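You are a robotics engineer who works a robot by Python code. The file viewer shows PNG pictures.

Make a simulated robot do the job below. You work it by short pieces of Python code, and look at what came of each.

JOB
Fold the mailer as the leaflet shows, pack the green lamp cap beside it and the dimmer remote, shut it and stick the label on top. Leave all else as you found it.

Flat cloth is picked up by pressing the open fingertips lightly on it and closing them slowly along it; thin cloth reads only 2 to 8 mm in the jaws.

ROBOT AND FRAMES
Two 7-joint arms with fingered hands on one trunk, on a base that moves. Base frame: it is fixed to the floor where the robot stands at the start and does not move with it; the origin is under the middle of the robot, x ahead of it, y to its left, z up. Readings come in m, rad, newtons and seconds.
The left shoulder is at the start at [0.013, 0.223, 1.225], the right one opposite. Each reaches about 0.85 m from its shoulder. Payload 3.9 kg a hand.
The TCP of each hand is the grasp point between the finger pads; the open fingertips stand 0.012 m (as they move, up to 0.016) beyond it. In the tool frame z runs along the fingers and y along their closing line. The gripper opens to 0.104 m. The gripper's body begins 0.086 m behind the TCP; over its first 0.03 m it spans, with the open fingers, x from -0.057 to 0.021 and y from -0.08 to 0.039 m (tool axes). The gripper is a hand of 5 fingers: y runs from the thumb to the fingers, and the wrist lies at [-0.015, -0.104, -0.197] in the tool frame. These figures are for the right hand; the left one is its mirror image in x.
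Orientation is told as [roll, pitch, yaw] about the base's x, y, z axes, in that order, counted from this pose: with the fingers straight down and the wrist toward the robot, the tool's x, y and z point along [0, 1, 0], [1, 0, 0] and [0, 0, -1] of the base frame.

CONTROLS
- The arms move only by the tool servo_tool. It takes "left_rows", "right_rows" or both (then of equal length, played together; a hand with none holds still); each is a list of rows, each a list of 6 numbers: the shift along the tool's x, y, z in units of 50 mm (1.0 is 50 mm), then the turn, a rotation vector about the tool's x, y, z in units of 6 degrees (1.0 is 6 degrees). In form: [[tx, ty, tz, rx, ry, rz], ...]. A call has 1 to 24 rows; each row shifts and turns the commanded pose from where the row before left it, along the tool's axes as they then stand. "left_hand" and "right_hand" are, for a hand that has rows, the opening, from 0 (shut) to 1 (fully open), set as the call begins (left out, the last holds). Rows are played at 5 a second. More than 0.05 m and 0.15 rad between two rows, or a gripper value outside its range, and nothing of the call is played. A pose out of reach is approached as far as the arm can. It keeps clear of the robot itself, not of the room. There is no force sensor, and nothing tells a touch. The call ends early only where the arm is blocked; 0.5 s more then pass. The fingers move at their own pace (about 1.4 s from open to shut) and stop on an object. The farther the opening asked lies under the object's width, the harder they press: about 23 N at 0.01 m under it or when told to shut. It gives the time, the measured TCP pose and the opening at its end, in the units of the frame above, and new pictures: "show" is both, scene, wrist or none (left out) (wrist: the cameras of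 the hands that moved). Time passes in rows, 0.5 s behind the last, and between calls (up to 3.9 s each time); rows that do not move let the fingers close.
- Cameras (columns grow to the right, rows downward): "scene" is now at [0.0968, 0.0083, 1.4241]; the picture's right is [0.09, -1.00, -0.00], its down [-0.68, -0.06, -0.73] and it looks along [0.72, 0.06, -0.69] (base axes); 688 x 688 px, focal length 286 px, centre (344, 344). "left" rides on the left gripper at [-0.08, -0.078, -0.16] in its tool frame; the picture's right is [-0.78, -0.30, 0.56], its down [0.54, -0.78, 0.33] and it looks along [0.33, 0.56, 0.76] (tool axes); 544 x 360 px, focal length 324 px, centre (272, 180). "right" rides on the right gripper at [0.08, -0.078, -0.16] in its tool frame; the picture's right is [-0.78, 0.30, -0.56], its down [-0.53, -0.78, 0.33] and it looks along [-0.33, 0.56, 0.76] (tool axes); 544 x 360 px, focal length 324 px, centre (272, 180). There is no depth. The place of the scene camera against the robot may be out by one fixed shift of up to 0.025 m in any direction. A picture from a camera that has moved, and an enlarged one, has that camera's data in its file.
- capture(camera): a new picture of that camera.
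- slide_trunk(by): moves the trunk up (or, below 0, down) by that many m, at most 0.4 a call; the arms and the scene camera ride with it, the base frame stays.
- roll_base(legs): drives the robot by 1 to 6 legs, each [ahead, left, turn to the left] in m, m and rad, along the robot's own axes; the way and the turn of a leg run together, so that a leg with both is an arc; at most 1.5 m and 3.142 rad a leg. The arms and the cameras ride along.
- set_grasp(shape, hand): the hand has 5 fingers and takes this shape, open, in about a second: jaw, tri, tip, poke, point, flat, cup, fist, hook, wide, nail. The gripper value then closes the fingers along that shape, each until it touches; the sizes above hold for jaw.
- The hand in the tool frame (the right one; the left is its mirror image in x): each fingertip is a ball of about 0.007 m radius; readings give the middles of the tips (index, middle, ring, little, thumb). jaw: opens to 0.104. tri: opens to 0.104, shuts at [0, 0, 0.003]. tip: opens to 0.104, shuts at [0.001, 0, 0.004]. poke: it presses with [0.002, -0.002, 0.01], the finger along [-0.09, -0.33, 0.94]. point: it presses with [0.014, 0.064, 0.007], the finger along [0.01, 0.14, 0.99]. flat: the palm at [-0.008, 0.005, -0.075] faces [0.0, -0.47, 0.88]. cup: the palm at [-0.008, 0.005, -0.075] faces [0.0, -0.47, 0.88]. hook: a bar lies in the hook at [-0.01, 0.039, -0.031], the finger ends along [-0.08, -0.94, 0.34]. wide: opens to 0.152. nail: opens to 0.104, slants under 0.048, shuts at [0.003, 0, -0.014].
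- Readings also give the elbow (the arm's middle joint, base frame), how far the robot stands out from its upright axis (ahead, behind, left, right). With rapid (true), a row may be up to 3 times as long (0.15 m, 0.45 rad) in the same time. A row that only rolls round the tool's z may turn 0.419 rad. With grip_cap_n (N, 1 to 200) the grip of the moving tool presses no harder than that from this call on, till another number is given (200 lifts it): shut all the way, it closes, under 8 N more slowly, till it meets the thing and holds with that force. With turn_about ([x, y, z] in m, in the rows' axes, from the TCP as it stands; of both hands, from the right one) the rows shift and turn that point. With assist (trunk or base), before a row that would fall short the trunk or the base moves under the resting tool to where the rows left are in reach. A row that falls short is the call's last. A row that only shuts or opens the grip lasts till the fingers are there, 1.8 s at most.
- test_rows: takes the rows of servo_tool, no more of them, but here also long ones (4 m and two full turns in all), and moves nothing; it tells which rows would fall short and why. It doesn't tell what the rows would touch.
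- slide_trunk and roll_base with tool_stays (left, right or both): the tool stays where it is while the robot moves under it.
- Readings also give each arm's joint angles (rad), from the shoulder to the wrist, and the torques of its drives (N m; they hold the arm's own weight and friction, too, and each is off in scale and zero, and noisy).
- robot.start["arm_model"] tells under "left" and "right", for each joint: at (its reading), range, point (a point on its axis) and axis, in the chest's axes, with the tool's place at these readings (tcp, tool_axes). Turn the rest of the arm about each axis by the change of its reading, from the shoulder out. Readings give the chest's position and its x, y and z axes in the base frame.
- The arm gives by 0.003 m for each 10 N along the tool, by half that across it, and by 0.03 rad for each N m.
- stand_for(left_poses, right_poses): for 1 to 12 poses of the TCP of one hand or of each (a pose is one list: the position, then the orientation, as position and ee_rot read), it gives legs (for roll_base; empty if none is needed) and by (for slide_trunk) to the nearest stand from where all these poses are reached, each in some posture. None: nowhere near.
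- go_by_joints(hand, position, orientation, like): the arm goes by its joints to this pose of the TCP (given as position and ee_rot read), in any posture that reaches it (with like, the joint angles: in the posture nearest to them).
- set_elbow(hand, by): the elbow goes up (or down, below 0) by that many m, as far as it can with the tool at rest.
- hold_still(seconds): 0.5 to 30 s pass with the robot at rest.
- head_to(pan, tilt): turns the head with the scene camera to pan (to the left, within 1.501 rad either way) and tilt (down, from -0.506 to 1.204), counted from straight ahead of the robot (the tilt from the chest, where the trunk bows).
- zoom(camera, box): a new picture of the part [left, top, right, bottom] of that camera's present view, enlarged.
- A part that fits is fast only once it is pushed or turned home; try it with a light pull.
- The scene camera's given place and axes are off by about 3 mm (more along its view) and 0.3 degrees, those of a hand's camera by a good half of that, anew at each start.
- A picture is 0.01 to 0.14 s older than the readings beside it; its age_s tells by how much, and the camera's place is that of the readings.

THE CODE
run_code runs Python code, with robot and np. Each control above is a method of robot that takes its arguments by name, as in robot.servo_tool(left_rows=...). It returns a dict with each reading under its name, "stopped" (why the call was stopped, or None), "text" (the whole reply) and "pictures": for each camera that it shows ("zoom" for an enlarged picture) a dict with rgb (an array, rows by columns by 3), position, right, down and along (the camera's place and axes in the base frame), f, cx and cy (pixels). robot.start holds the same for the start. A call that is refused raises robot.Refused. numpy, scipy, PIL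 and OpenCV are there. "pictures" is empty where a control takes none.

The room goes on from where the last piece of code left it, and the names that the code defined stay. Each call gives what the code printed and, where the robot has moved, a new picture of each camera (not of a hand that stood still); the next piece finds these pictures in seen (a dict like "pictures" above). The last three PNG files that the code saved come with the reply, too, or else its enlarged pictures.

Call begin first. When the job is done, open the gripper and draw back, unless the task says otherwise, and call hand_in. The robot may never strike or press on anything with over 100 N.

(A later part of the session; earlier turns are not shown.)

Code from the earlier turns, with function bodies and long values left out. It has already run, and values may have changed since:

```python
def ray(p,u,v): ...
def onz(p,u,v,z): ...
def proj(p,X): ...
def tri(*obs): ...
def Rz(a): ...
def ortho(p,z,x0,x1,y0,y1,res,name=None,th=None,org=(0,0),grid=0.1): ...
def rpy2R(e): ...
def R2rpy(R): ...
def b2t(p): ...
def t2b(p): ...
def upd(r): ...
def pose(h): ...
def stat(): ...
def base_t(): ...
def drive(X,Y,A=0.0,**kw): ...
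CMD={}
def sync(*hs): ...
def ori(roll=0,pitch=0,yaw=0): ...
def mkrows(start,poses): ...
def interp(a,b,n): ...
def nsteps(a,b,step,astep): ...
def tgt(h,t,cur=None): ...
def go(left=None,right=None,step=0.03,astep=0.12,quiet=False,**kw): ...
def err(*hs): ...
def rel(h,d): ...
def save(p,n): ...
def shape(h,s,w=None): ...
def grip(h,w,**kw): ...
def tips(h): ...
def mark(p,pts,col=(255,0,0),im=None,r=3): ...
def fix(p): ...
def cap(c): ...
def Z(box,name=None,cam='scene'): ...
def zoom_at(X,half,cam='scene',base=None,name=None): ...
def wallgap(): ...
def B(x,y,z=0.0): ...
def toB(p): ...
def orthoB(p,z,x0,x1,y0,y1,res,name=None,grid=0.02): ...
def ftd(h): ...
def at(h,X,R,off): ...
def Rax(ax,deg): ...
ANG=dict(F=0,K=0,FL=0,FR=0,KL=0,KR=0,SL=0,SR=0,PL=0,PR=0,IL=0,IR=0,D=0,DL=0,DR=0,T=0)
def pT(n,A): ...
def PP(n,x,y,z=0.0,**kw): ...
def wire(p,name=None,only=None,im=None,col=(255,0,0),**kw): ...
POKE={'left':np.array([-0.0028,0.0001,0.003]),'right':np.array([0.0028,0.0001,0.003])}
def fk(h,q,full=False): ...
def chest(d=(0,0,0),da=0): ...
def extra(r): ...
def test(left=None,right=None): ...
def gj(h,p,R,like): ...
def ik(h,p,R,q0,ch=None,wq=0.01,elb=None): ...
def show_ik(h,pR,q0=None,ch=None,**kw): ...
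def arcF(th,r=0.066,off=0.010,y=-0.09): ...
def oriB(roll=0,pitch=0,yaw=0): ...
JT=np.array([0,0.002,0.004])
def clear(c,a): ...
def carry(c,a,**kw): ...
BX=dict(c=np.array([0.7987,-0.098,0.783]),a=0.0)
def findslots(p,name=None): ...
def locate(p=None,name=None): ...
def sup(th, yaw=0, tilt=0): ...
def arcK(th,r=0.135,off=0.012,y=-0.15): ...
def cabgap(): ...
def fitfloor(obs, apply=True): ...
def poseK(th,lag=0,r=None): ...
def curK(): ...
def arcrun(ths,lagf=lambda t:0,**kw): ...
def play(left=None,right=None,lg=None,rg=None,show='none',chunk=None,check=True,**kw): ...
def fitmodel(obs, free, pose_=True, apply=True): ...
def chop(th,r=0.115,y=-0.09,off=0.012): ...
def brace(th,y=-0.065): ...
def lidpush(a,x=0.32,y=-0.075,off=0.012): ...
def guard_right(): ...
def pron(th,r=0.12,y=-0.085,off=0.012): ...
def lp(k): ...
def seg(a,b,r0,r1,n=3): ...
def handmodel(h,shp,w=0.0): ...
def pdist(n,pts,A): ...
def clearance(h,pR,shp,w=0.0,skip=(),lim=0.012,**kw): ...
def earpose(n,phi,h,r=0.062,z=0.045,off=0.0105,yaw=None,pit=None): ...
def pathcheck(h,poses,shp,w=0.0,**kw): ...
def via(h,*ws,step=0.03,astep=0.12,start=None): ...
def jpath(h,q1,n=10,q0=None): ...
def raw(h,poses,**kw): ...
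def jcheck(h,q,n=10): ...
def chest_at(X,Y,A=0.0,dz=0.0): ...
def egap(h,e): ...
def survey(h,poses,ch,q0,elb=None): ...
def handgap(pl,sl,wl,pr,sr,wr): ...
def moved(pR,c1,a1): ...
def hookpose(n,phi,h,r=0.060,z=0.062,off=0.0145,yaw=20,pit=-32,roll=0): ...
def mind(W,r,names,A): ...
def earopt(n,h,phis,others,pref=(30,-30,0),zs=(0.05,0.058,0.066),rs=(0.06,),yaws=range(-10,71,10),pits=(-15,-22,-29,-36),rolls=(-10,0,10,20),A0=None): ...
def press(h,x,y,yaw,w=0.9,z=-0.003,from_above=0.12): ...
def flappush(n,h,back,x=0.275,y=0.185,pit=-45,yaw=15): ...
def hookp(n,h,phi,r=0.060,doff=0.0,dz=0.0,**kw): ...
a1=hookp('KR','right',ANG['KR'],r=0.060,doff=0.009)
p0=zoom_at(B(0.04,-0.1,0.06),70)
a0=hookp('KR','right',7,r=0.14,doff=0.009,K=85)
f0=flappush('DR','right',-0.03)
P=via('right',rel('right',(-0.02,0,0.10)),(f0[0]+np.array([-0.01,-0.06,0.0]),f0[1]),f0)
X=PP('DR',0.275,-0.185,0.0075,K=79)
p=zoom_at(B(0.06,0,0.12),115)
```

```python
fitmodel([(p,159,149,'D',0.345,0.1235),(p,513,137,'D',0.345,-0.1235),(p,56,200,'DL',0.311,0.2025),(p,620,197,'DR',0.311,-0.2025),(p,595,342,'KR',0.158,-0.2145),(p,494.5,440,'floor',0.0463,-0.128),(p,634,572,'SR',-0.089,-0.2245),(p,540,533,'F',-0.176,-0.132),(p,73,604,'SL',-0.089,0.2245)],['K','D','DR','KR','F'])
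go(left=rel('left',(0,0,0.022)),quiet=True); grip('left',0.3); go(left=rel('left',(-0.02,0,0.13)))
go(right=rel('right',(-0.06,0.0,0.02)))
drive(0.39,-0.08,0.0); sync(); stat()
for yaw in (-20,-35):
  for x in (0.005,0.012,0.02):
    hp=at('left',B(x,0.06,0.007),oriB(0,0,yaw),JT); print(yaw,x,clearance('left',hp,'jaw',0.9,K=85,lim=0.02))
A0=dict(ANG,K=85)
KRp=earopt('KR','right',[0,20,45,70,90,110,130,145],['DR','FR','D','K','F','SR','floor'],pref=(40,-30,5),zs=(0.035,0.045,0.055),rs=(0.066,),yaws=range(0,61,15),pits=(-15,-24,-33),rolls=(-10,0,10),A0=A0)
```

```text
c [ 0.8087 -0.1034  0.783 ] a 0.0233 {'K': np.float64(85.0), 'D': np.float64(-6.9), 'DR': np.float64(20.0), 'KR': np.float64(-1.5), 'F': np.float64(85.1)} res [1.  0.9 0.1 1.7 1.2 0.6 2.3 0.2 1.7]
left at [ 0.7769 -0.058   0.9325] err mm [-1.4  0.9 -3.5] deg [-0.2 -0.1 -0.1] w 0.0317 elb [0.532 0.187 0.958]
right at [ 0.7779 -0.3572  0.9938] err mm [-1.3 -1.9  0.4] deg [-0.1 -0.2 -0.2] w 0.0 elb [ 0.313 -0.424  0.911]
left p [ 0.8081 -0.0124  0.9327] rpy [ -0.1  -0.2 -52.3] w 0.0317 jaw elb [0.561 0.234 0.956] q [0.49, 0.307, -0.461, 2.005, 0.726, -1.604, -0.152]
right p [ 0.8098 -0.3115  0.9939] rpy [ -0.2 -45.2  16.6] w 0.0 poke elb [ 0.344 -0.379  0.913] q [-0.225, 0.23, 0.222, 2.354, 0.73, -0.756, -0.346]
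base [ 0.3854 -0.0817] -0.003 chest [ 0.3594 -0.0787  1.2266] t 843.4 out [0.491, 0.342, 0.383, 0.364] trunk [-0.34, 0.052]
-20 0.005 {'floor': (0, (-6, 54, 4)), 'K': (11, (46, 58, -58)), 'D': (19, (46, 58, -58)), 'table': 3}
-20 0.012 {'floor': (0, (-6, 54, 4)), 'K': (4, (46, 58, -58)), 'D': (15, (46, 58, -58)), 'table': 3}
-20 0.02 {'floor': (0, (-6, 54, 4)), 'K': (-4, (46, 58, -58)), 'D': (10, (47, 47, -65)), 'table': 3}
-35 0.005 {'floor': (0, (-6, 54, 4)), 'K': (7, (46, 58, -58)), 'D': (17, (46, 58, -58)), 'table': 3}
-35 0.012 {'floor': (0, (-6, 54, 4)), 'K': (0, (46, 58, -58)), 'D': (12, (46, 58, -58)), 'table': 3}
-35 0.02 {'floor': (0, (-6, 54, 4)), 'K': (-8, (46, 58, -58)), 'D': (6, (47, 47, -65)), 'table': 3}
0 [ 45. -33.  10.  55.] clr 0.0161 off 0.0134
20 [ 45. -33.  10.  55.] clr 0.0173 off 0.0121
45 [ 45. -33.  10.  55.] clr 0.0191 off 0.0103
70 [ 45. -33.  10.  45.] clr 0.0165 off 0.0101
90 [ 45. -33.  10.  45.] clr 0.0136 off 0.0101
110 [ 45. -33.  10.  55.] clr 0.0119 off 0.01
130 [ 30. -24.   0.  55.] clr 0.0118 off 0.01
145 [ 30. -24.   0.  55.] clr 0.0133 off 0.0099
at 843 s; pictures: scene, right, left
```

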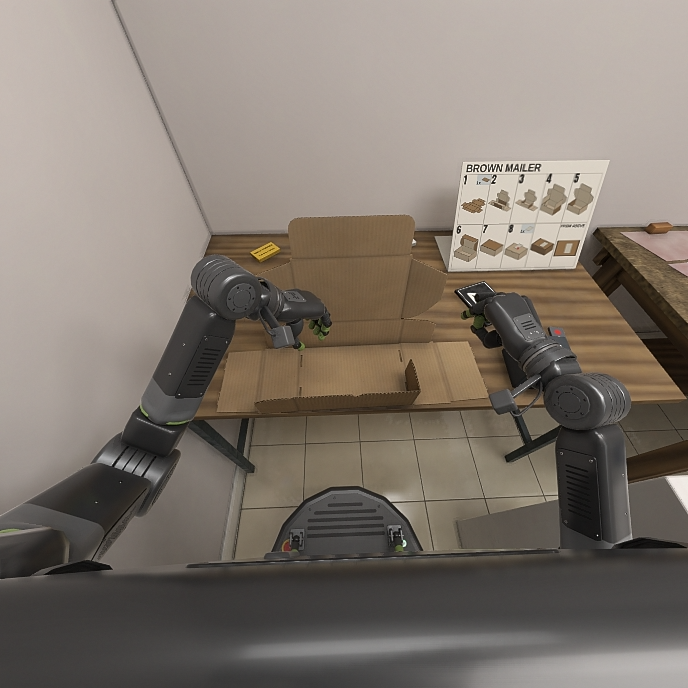

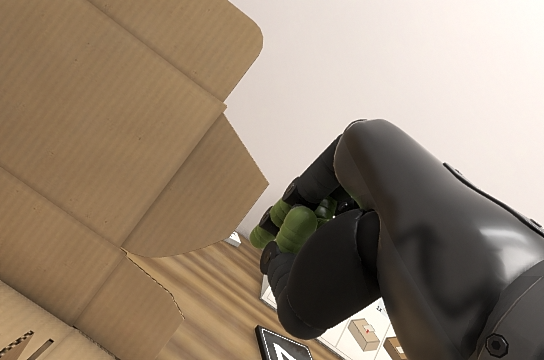

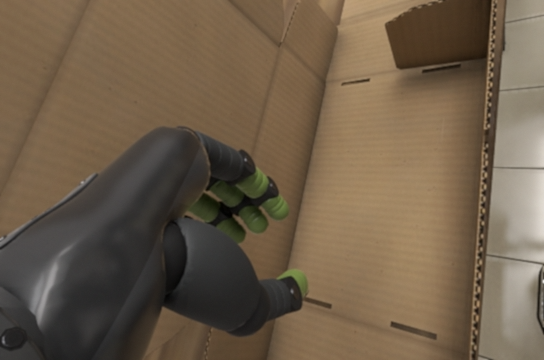

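```python
from scipy.ndimage import map_coordinates
def edgescore(p,n,a,b,N=40,d=1.5,**kw):
    pts=np.array([proj(p,t2b(PP(n,*(np.array(a)+(np.array(b)-np.array(a))*t),**kw))) for t in np.linspace(0,1,N)])
    t=pts[-1]-pts[0]; t/=np.linalg.norm(t); nr=np.array([-t[1],t[0]]); im=p['rgb'].astype(float)
    s=lambda q: np.stack([map_coordinates(im[...,c],[q[:,1]-.5,q[:,0]-.5],order=1,mode='nearest') for c in range(3)],1)
    return np.linalg.norm(np.median(s(pts+nr*d)-s(pts-nr*d),axis=0))
def lidK(p=None,rng=None):
    p=p or zoom_at(B(0.1,0,0.25),100)
    Ks=np.arange(*(rng or (ANG['K']-12,ANG['K']+12)),0.2); s=[edgescore(p,'T',(0.426,-0.09),(0.426,0.09),K=k) for k in Ks]
    return round(float(Ks[np.argmax(s)]),1),round(max(s))
locate()
hp=lambda x,z: at('left',B(x,0.045,z),oriB(0,0,-70),JT)
P=via('left',hp(0.0,0.12),hp(0.005,0.03)); print(pathcheck('left',P,'jaw',0.3)); play(left=P)
play(left=[CMD['left']]*5,lg=0.9); go(left=hp(0.01,0.012))
print(lidK())
K0=lidK()[0]
for x in (0.02,0.026,0.031,0.036,0.041):
    go(left=hp(x,0.012),quiet=True); k=lidK(); print(x,k,clearance('left',CMD['left'],'jaw',0.9,lim=0.02),toB(pose('left')[0]).round(4))
    if k[0]<K0-1.0: break
```

```text
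slots [[0.046, 0.1273, 0.036], [0.046, -0.1288, 0.036]]
BX {'c': array([ 0.8084, -0.1041,  0.783 ]), 'a': np.float64(0.02325920658377873)}
{}
left at [ 0.8153 -0.0564  0.7994] err mm [-1.4  0.6  0.4] deg [-0.1  0.1 -0.1] w 0.0948 elb [0.545 0.215 0.941]
(86.0, 137)
0.02 (86.0, 135) {'floor': (5, (-6, 54, 4)), 'K': (2, (46, 58, -58)), 'D': (7, (47, 47, -65)), 'table': 8} [0.0186 0.0476 0.0169]
0.026 (86.0, 138) {'floor': (5, (-6, 54, 4)), 'K': (-3, (46, 58, -58)), 'D': (2, (47, 47, -65)), 'table': 8} [0.0249 0.0489 0.0169]
0.031 (85.6, 144) {'floor': (5, (-6, 54, 4)), 'K': (-8, (46, 58, -58)), 'D': (-3, (48, 37, -73)), 'table': 8} [0.0293 0.0495 0.0164]
0.036 (84.4, 113) {'floor': (5, (-6, 54, 4)), 'K': (-10, (47, 47, -65)), 'D': (-8, (48, 37, -73)), 'table': 8} [0.0351 0.0479 0.0154]
at 853 s; pictures: scene, left, 1228_zoom.png, 1232_zoom.png, 1236_zoom.png
```

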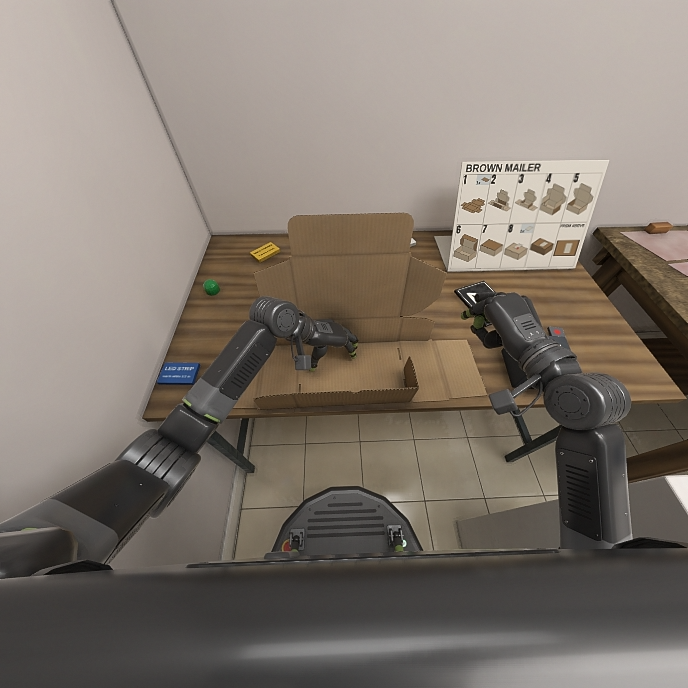

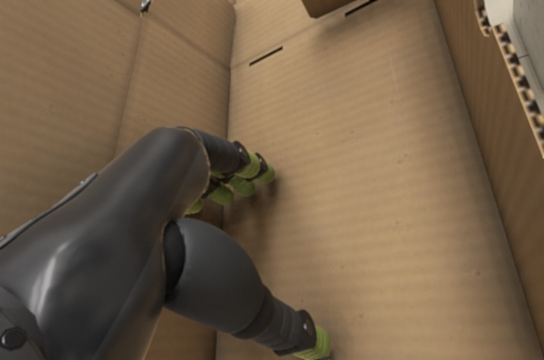

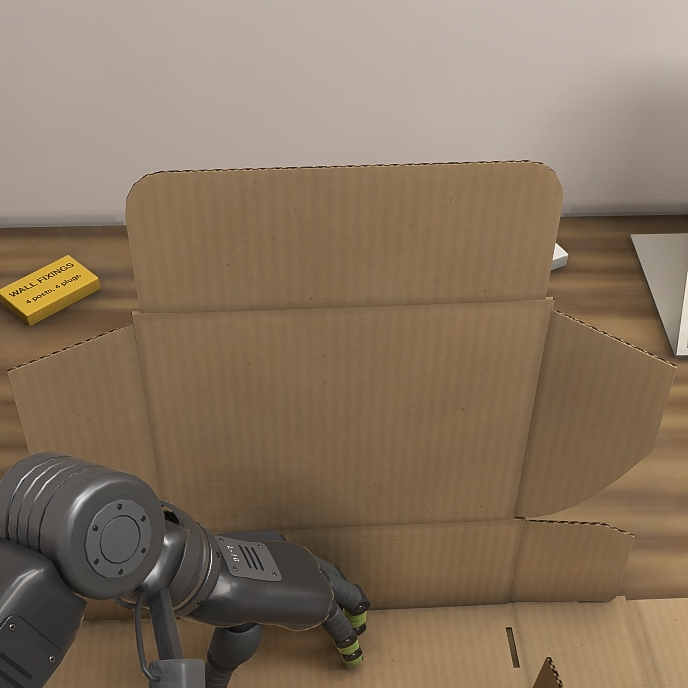

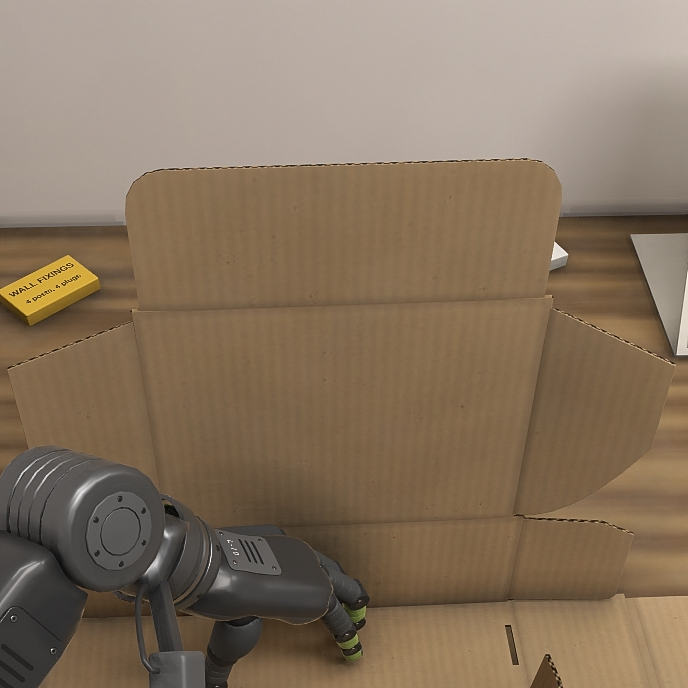

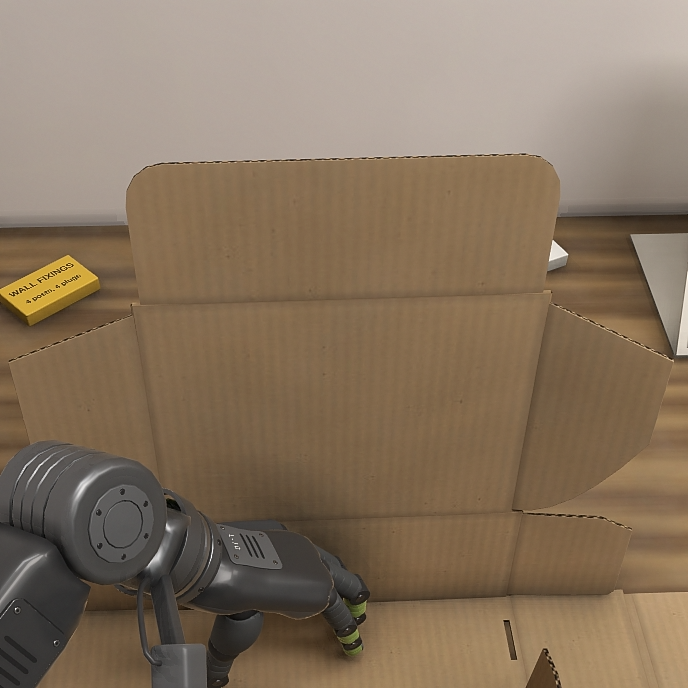

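```python
go(left=hp(0.037,-0.003),step=0.004)
locate(); print(lidK())
HK={'phi':[0,20,45,70,90,110,130,145],'yaw':[45,45,45,45,45,40,32,30],'pit':[-33,-33,-33,-33,-33,-30,-25,-24],'roll':[10,10,10,10,10,7,2,0],'z':[.052,.052,.05,.046,.047,.054,.055,.055],'off':[.0134,.0121,.0103,.0101,.0101,.01,.01,.01]}
for phi in (0,20,45,70,90,110,130,145):
    pR=hookp('KR','right',phi,r=0.066,K=87)
    print(phi,clearance('right',pR,'poke',KR=phi,K=87),handgap(CMD['left'],'jaw',0.9,pR,'poke',0))
a0=hookp('KR','right',0,r=0.115,doff=0.009); a1=hookp('KR','right',0,r=0.066,doff=0.009)
P=via('right',(a0[0]+np.array([-0.01,0,0.09]),a0[1]),a0,a1,step=0.02)
print(pathcheck('right',P,'poke'))
play(right=P); err('right','left')
p0=zoom_at(B(0.04,-0.1,0.06),70); wire(p0,'w0.png')
play(right=[hookp('KR','right',f,r=0.066,K=86) for f in np.arange(0,41,5)]); err('right','left')
p=zoom_at(B(0.04,-0.1,0.06),70); wire(p,'w.png',KR=40,K=86)
```

```text
left at [ 0.8442 -0.0559  0.7941] err mm [ 0.5  0.5 10.1] deg [-0.9 -0.8 -0.1] w 0.0926 elb [0.563 0.208 0.946]
slots [[0.0748, 0.1535, 0.0355], [0.055, -0.1273, 0.036]]
BX {'c': array([ 0.8267, -0.0873,  0.783 ]), 'a': np.float64(-0.046957994497621676)}
(87.2, 4)
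0 {'KR': (0, (5, 11, -26))} 0.172
20 {'KR': (0, (4, 5, -11))} 0.164
45 {'KR': (0, (3, 0, 3))} 0.147
70 {'KR': (0, (3, 0, 3))} 0.123
90 {'KR': (0, (3, 0, 3))} 0.102
110 {'FR': (6, (12, -28, -45)), 'KR': (0, (3, 0, 3))} 0.08
130 {'FR': (8, (12, -28, -45)), 'KR': (0, (3, 0, 3))} 0.059
145 {'KR': (0, (3, 0, 3))} 0.047
{'KR': 5}
right elbow gap 0.038 -> 0.120 [ 0.404 -0.365  0.904]
right elbow gap 0.055 -> 0.083 [ 0.48  -0.402  0.922]
right at [ 0.9348 -0.2947  0.8365] err mm [ 2.  -0.8  1.6] deg [ 0.2 -0.3 -0.4] w 0.0 elb [ 0.532 -0.383  0.935]
left at [ 0.8459 -0.0569  0.7932] err mm [ 2.3 -0.5  9.2] deg [-0.8 -0.9 -0. ] w 0.0924 elb [0.562 0.209 0.947]
right at [ 0.8741 -0.2815  0.8362] err mm [-1.7  1.1 -1.5] deg [ 0.1 -0.2 -0.2] w 0.0 elb [ 0.47  -0.375  0.915]
left at [ 0.8441 -0.0567  0.7929] err mm [ 0.4 -0.3  8.9] deg [-0.9 -1.  -0.1] w 0.0918 elb [0.562 0.206 0.947]
at 866 s; pictures: scene, right, left, w0.png, w.png
```

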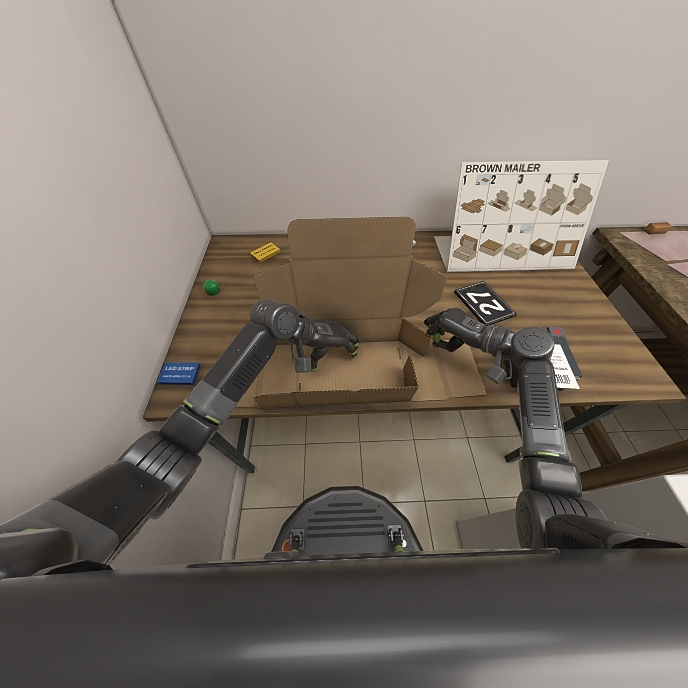

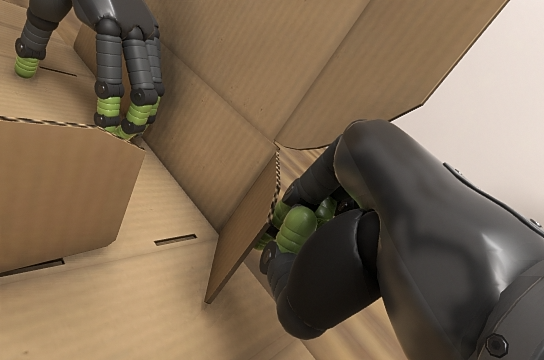

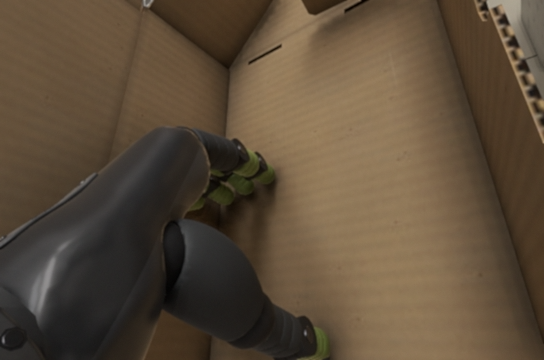

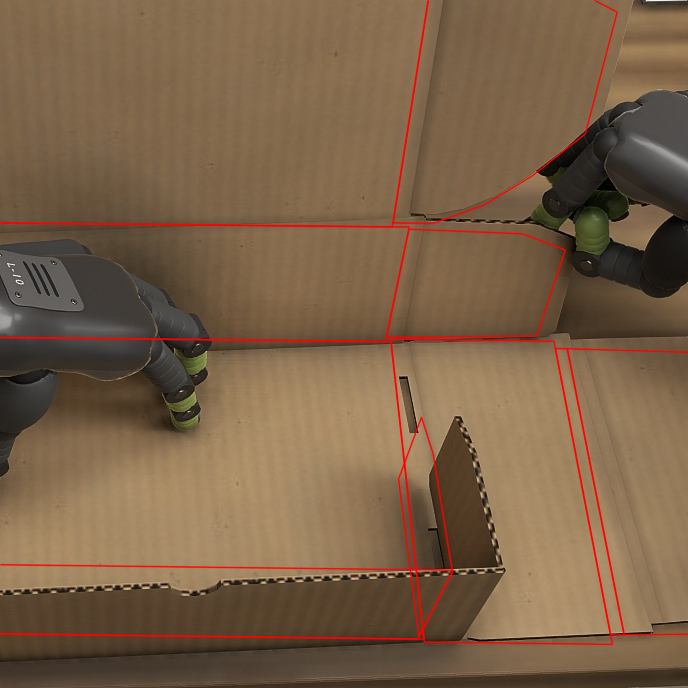

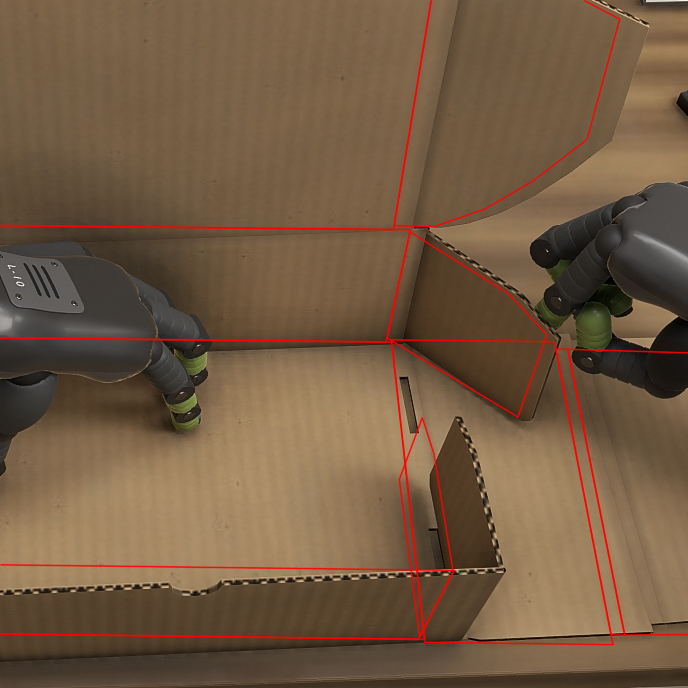

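```python
BX.update(c=np.array([0.816,-0.104,0.783]),a=0.025); ANG['KR']=45
pl=cap('left'); pr=cap('right')
fitmodel([(p,408,404,'floor',0.0463,-0.128),(p,652,631,'SR',-0.089,-0.2245),(p,504,570,'F',-0.176,-0.132),(p,430,229,'K',0.1755,-0.132),(p,531,419,'KR',0.091,-0.2145),(pl,266,55,'floor',0.0463,-0.128),(pr,176,240,'floor',0.0463,-0.128),(pr,207,302,'KR',0.091,-0.2145),(p,458,417,'FR',-0.158,-0.2145),(p,648,26,'DR',0.311,-0.2025)],['K','KR','F','FR','DR'])
wire(p,'w.png'); wire(pr,'wr.png')
print(toB(CMD['right'][0]+CMD['right'][1]@POKE['right']), toB(hookp('KR','right',ANG['KR'],r=0.066)[0]))
```

```text
c [ 0.8202 -0.1018  0.783 ] a 0.0132 {'K': np.float64(87.1), 'KR': np.float64(47.6), 'F': np.float64(83.7), 'FR': np.float64(91.5), 'DR': np.float64(24.7)} res [1.  0.6 0.9 0.8 2.1 2.9 1.3 6.3 0.6 3.6]
[ 0.0521 -0.1781  0.0527] [ 0.0495 -0.1874  0.0537]
at 866 s; pictures: w.png, wr.png
```

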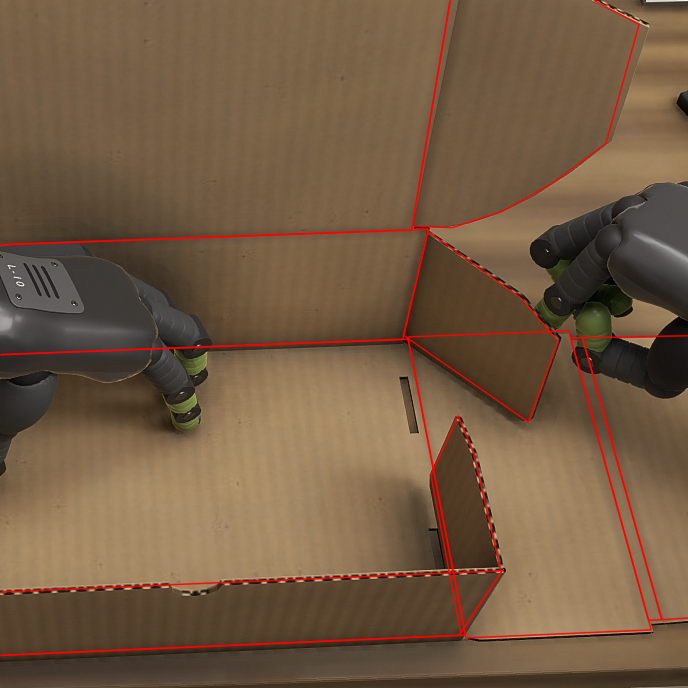

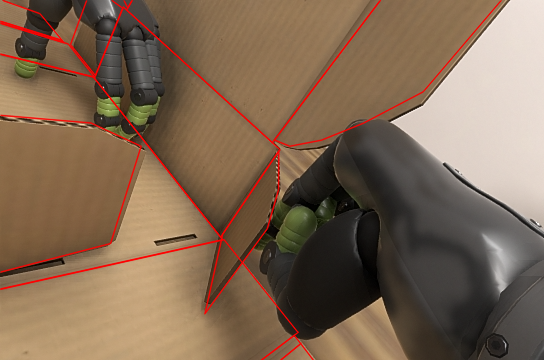

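```python
for phi in (90,110,120,130,145):
    pR=hookp('KR','right',phi,r=0.061,K=87)
    print(phi,clearance('right',pR,'poke',KR=phi,K=87),handgap(CMD['left'],'jaw',0.9,pR,'poke',0))
play(right=[hookp('KR','right',f,r=0.061,K=87) for f in np.linspace(53,145,15)]); err('right','left')
p1=zoom_at(B(0.04,-0.1,0.06),70); wire(p1,'w1.png',KR=145)
play(right=[hookp('KR','right',f,r=0.061,K=87) for f in np.linspace(137,70,8)]); err('right','left')
p=zoom_at(B(0.04,-0.1,0.06),70); wire(p,'w.png',KR=90)
```

```text
90 {'KR': (0, (3, 0, 3))} 0.114
110 {'FR': (7, (12, -28, -45)), 'KR': (0, (3, 0, 3)), 'DR': (8, (-48, 26, -80))} 0.094
120 {'FR': (-1, (12, -28, -45)), 'KR': (0, (3, 0, 3)), 'DR': (10, (-48, 20, -46))} 0.084
130 {'FR': (6, (12, -28, -45)), 'KR': (0, (3, 0, 3)), 'DR': (10, (-48, 20, -46))} 0.074
145 {'KR': (0, (3, 0, 3)), 'DR': (9, (-48, 20, -46))} 0.062
right at [ 0.8671 -0.193   0.8442] err mm [-1.9 -1.   1.3] deg [-0.1 -0.2 -0.2] w 0.0 elb [ 0.439 -0.362  0.905]
left at [ 0.8444 -0.0566  0.7929] err mm [ 0.8 -0.2  8.9] deg [-0.8 -0.8 -0.1] w 0.0943 elb [0.562 0.207 0.946]
right elbow gap 0.044 -> 0.127 [ 0.439 -0.358  0.906]
right at [ 0.8582 -0.2674  0.834 ] err mm [-1.6 -0.5  0.2] deg [ 0.1  0.1 -0. ] w 0.0 elb [ 0.459 -0.389  0.918]
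left at [ 0.8448 -0.0572  0.7927] err mm [ 1.1 -0.8  8.7] deg [-0.8 -0.8 -0.1] w 0.0941 elb [0.563 0.208 0.947]
at 874 s; pictures: scene, right, w1.png, w.png
```

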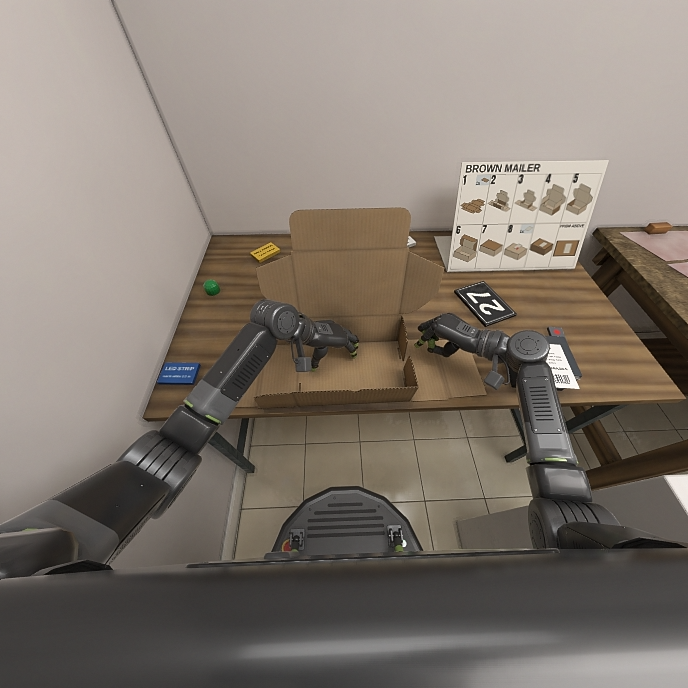

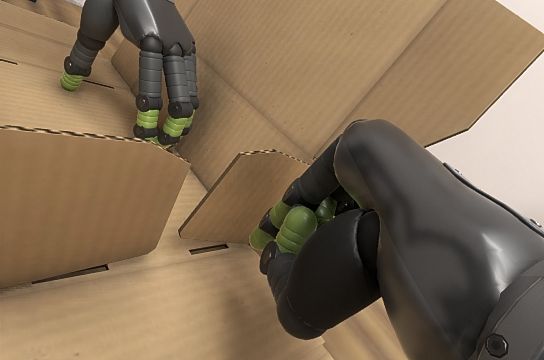

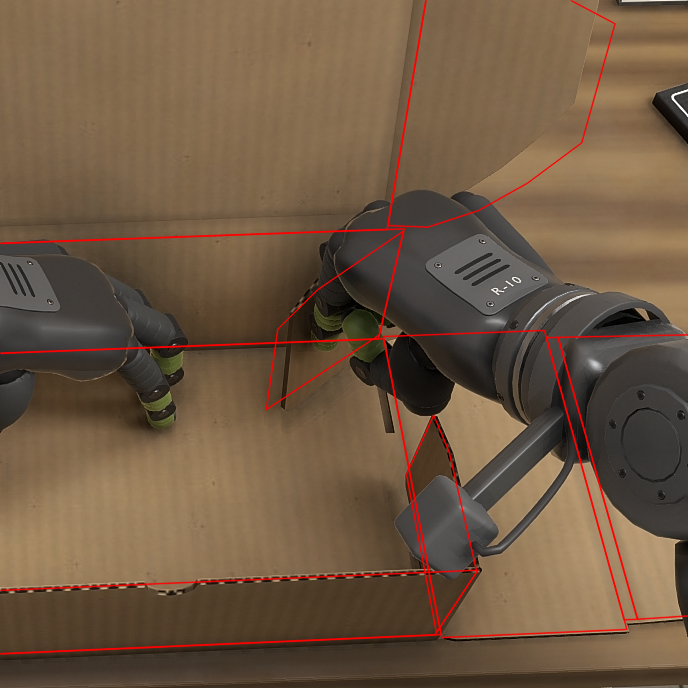

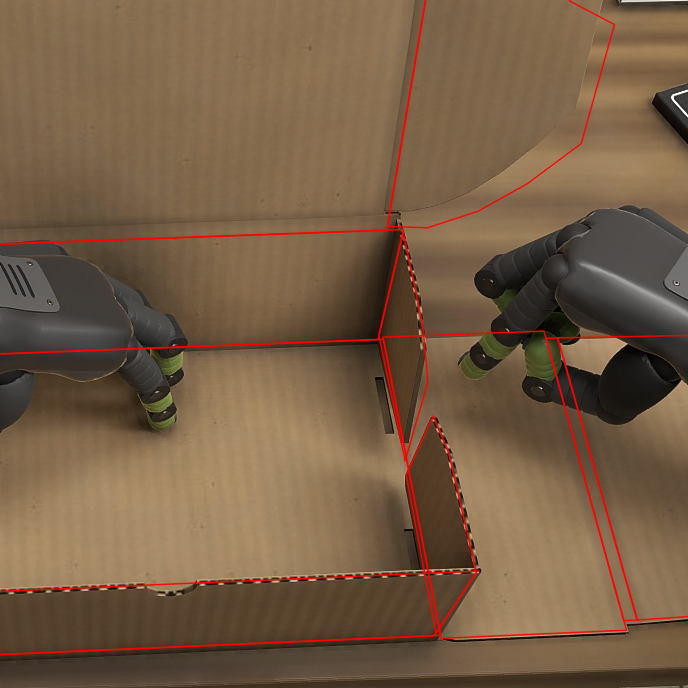

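```python
ANG.update(KR=90,K=81,DR=20,D=-5)
go(right=rel('right',(-0.02,-0.03,0.03)),quiet=True); go(right=(rel('right',(-0.05,0.02,0.10)),ori(0,-15,35)))
go(left=rel('left',(-0.005,0,0.022)),quiet=True); grip('left',0.3); go(left=rel('left',(-0.04,0,0.14)))
go(left=(np.array([0.78,0.09,0.98]),ori(0,-20,-35)))
shape('right','jaw',0.3); shape('left','poke')
drive(0.39,-0.125,0.0); sync(); stat(); print(ftd('left').round(4))
p=locate(); wire(p,'w.png'); 
```

```text
right elbow gap 0.049 -> 0.100 [ 0.457 -0.385  0.916]
right at [ 0.7899 -0.277   0.9659] err mm [ 0.  -0.1  2.1] deg [-0.  -0.2 -0.3] w 0.0 elb [ 0.457 -0.385  0.916]
left at [ 0.7982 -0.0544  0.9473] err mm [-0.5  2.   1.3] deg [ 0.  -0.2 -0.1] w 0.0323 elb [0.591 0.216 0.967]
left elbow gap 0.042 -> 0.123
left at [0.7768 0.0903 0.9801] err mm [-3.2  0.3  0.1] deg [-0.2  0.3 -0.1] w 0.0323 elb [0.442 0.219 0.91 ]
left p [0.7825 0.0456 0.9805] rpy [ -0.2 -19.8 -35.1] w 0.0002 poke elb [0.449 0.178 0.91 ] q [0.087, 0.23, 0.115, 2.374, 0.744, -1.518, -0.291]
right p [ 0.7947 -0.3203  0.9653] rpy [ -0.2 -15.3  34.9] w 0.0303 jaw elb [ 0.464 -0.431  0.914] q [0.138, 0.253, 0.141, 2.286, 0.752, -1.576, -0.333]
base [ 0.3902 -0.1208] -0.009 chest [ 0.3646 -0.1238  1.2258] t 896.0 out [0.461, 0.342, 0.358, 0.369] trunk [-0.34, 0.052]
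[[-0.003   0.0011  0.0032]
 [ 0.0089 -0.0033 -0.0469]
 [ 0.0249 -0.0069 -0.0551]
 [ 0.0369 -0.0077 -0.0611]
 [-0.0061 -0.0031 -0.041 ]]
slots [[0.0445, 0.1276, 0.036]]
at 896 s; pictures: scene, right, left, w.png
```

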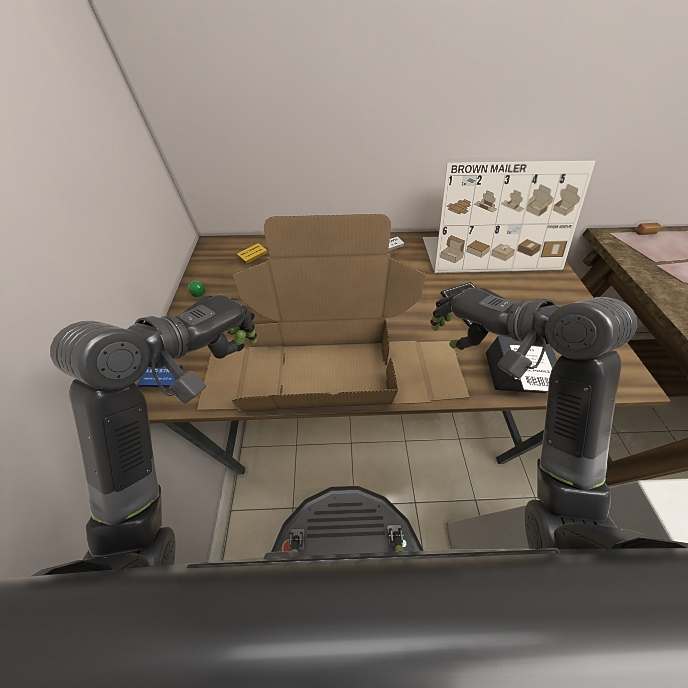

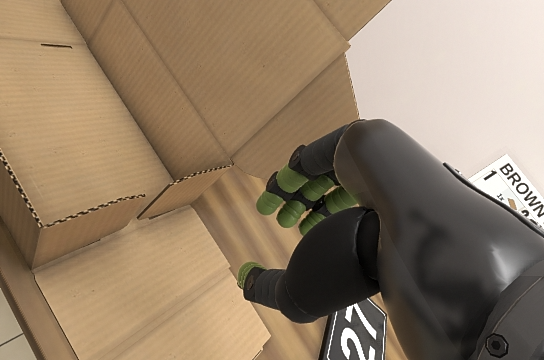

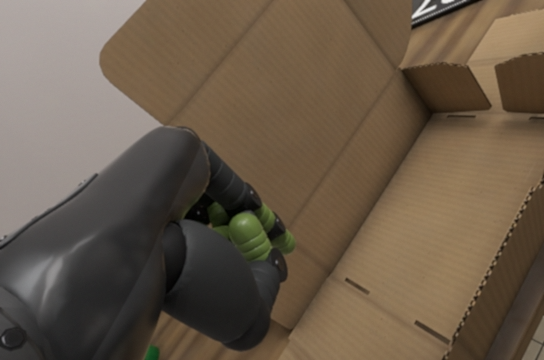

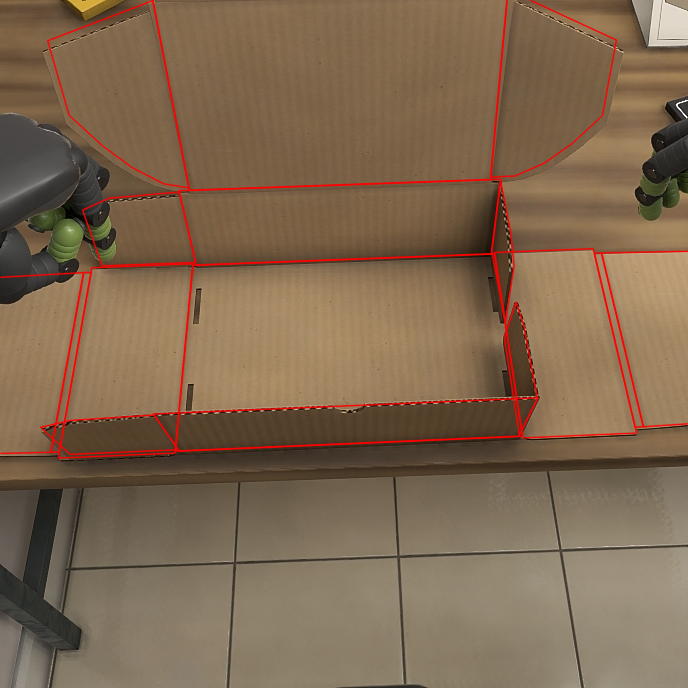

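```python
ANG.update(D=-2); BX['c']=BX['c']+np.array([-0.001,0,0])
hr=lambda x,z: at('right',B(x,-0.03,z),oriB(0,0,68),JT)
P=via('right',hr(-0.01,0.15),hr(0.01,0.03)); print(pathcheck('right',P,'jaw',0.3)); play(right=P)
play(right=[CMD['right']]*5,rg=0.9); print(clearance('right',hr(0.027,0.007),'jaw',0.9,K=86))
go(right=hr(0.027,0.012),quiet=True); go(right=hr(0.027,-0.003),step=0.004)
for phi in (0,20,45,70,90,110,130,145):
    pR=hookp('KL','left',phi,r=0.062,K=86)
    print(phi,clearance('left',pR,'poke',KL=phi,K=86),handgap(pR,'poke',0,CMD['right'],'jaw',0.9))
a0=hookp('KL','left',0,r=0.11,doff=0.009); a1=hookp('KL','left',0,r=0.064,doff=0.009)
P=via('left',(a0[0]+np.array([-0.06,0,0.10]),a0[1]),(a0[0]+np.array([-0.0,0,0.02]),a0[1]),a0,a1,step=0.02)
print(pathcheck('left',P,'poke'))
play(left=P); err('right','left')
p0=zoom_at(B(0.04,0.1,0.06),70); wire(p0,'w0.png')
```

```text
{}
{'floor': (0, (6, 54, 4)), 'K': (-7, (-46, 58, -58)), 'D': (0, (-48, 37, -73)), 'table': 3}
right at [ 0.8485 -0.1316  0.7926] err mm [2.6 1.6 8.6] deg [ 0.8 -1.  -0.3] w 0.0935 elb [ 0.571 -0.403  0.949]
0 {'KL': (-2, (-5, 11, -26))} 0.165
20 {'KL': (0, (-5, 11, -26))} 0.158
45 {'KL': (0, (-3, 0, 3))} 0.143
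70 {'KL': (0, (-3, 0, 3))} 0.122
90 {'KL': (0, (-3, 0, 3))} 0.102
110 {'KL': (0, (-3, 0, 3))} 0.082
130 {'KL': (0, (-3, 0, 3))} 0.062
145 {'KL': (0, (-3, 0, 3))} 0.049
{'wall': 22, 'KL': 3}
right at [ 0.8485 -0.1331  0.7938] err mm [2.6 0.2 9.8] deg [ 1.  -1.  -0.3] w 0.0936 elb [ 0.57  -0.403  0.949]
left at [0.9362 0.1011 0.8305] err mm [ 0.5  2.  -2.4] deg [-0.1 -0.1  0.1] w 0.0002 elb [0.544 0.181 0.941]
at 915 s; pictures: scene, right, left, w0.png
```

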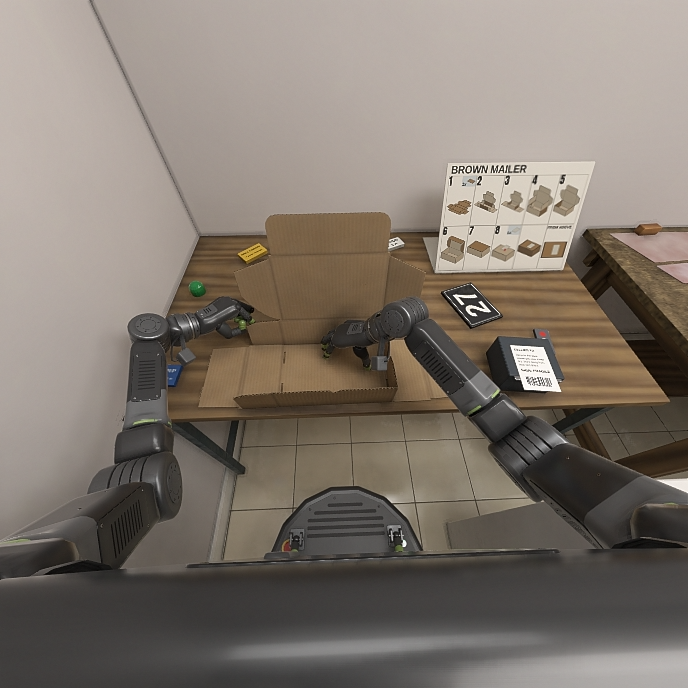

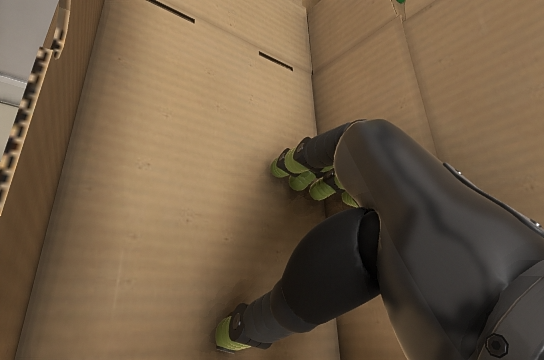

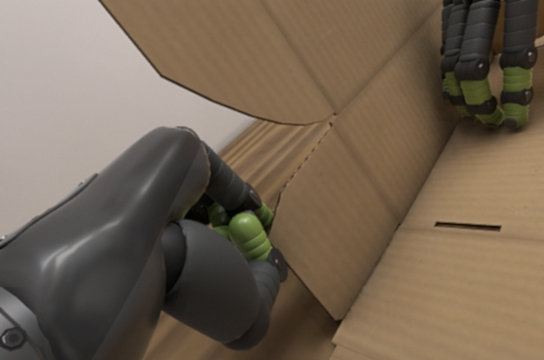

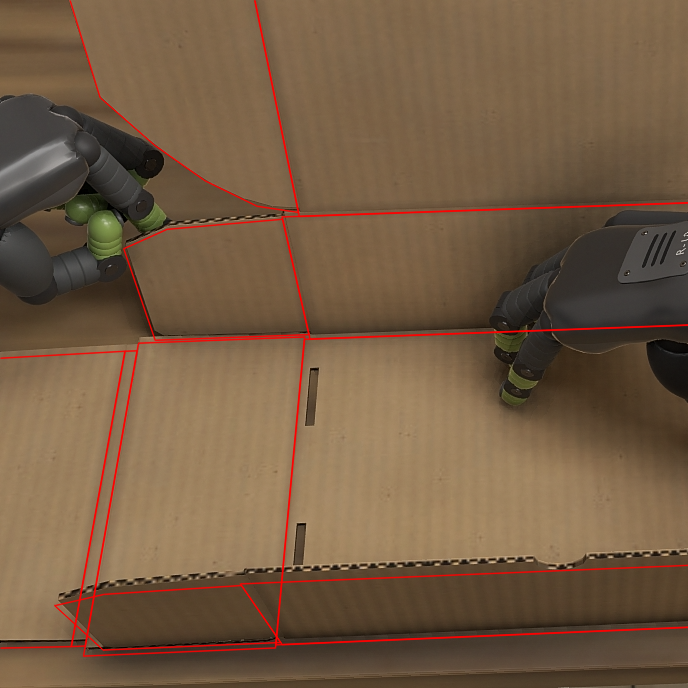

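```python
fitmodel([(p0,312,396,'floor',0.0463,0.128),(p0,139,339,'SL',0.089,0.2245),(p0,246,572,'F',-0.176,0.132),(p0,59,597,'FL',-0.158,0.2145),(p0,284,214,'K',0.1755,0.132),(seen['right'],276,61,'floor',0.0463,0.128)],['K','F'])
play(left=[hookp('KL','left',f,r=0.062,K=85) for f in np.arange(0,51,5)]); err('right','left')
p=zoom_at(B(0.04,0.1,0.06),70); wire(p,'w.png',KL=50,K=86)
```

```text
c [ 0.8248 -0.1026  0.783 ] a 0.0216 {'K': np.float64(82.7), 'F': np.float64(84.1)} res [0.7 0.8 0.3 0.6 0.8 1.1]
right at [ 0.8491 -0.1313  0.7926] err mm [3.2 2.  8.6] deg [ 0.6 -0.9 -0.2] w 0.0947 elb [ 0.572 -0.403  0.949]
left at [0.8721 0.0837 0.8372] err mm [-1.1  2.1 -0.4] deg [-0.1 -0.1 -0.4] w 0.0002 elb [0.476 0.174 0.913]
at 918 s; pictures: scene, left, w.png
```

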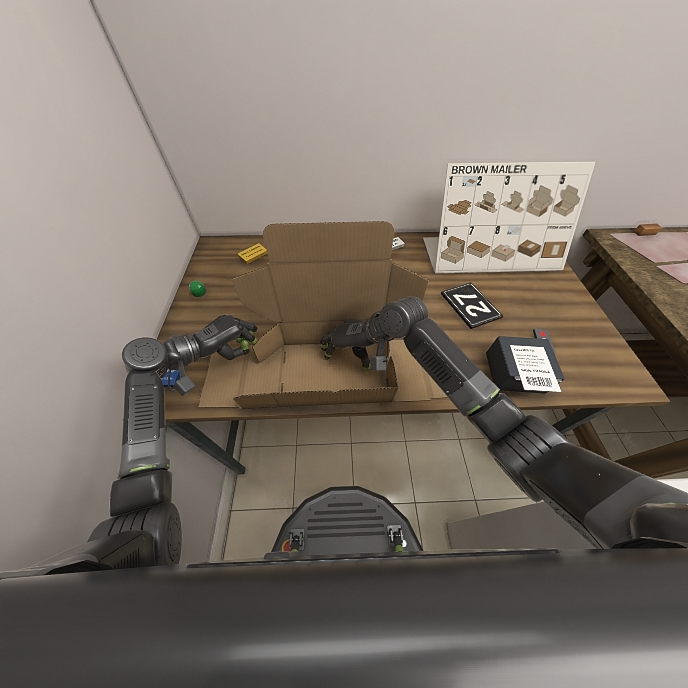

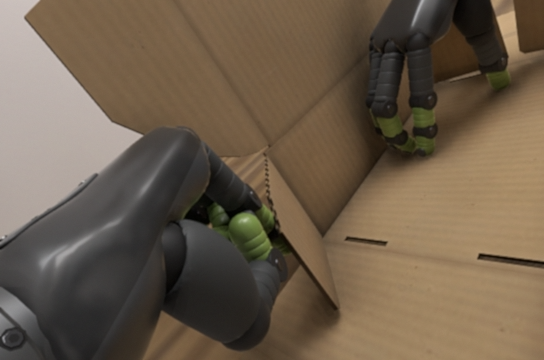

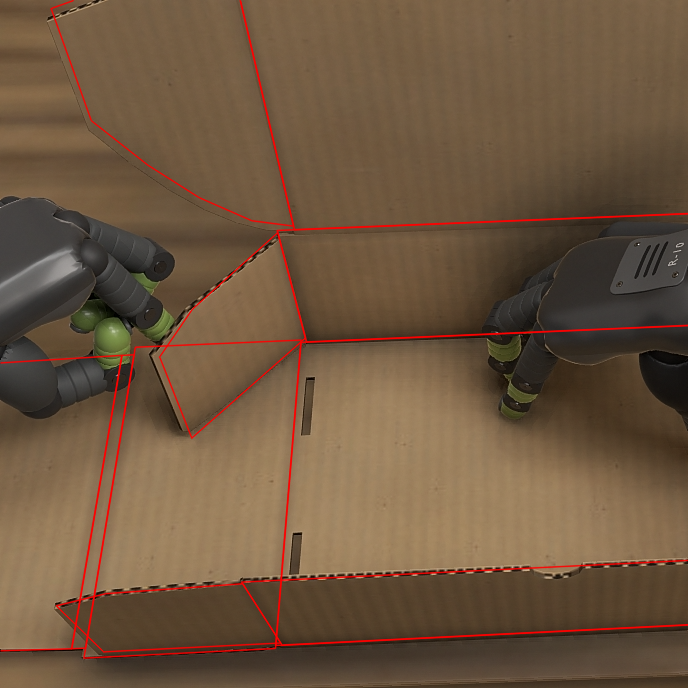

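```python
play(left=[hookp('KL','left',f,r=0.062,K=86) for f in np.linspace(56,146,15)]); err('right','left')
play(left=[hookp('KL','left',f,r=0.062,K=86) for f in np.linspace(137,70,8)])
p=zoom_at(B(0.04,0.1,0.06),70); ANG.update(KL=90); wire(p,'w.png')
FLp=earopt('FL','left',[0,20,45,70,90,110,130,145],['DL','KL','D','K','F','SL','floor'],pref=(50,-25,0),zs=(0.04,0.05),rs=(0.064,),yaws=range(15,91,15),pits=(-10,-20,-30),rolls=(-20,-10,0,10),A0=dict(ANG,F=87))
```

```text
right at [ 0.8494 -0.1308  0.793 ] err mm [3.5 2.5 9. ] deg [ 0.8 -0.7 -0.3] w 0.0957 elb [ 0.572 -0.403  0.949]
left at [ 0.87   -0.0098  0.8413] err mm [-1.6  2.4 -2.3] deg [-0.1 -0.1  0. ] w 0.0002 elb [0.437 0.146 0.901]
0 [ 45. -30.   0.  50.] clr 0.0122 off 0.0098
20 [ 45. -30.   0.  50.] clr 0.0136 off 0.0098
45 [ 45. -30.   0.  50.] clr 0.0153 off 0.0099
70 [ 45. -30.   0.  50.] clr 0.0147 off 0.01
90 [ 45. -30.   0.  50.] clr 0.0133 off 0.0101
110 [ 60. -30.   0.  50.] clr 0.012 off 0.0101
130 [ 75. -30.   0.  50.] clr 0.0106 off 0.0101
145 [ 75. -30.  10.  50.] clr 0.0122 off 0.0102
at 925 s; pictures: scene, left, w.png
```

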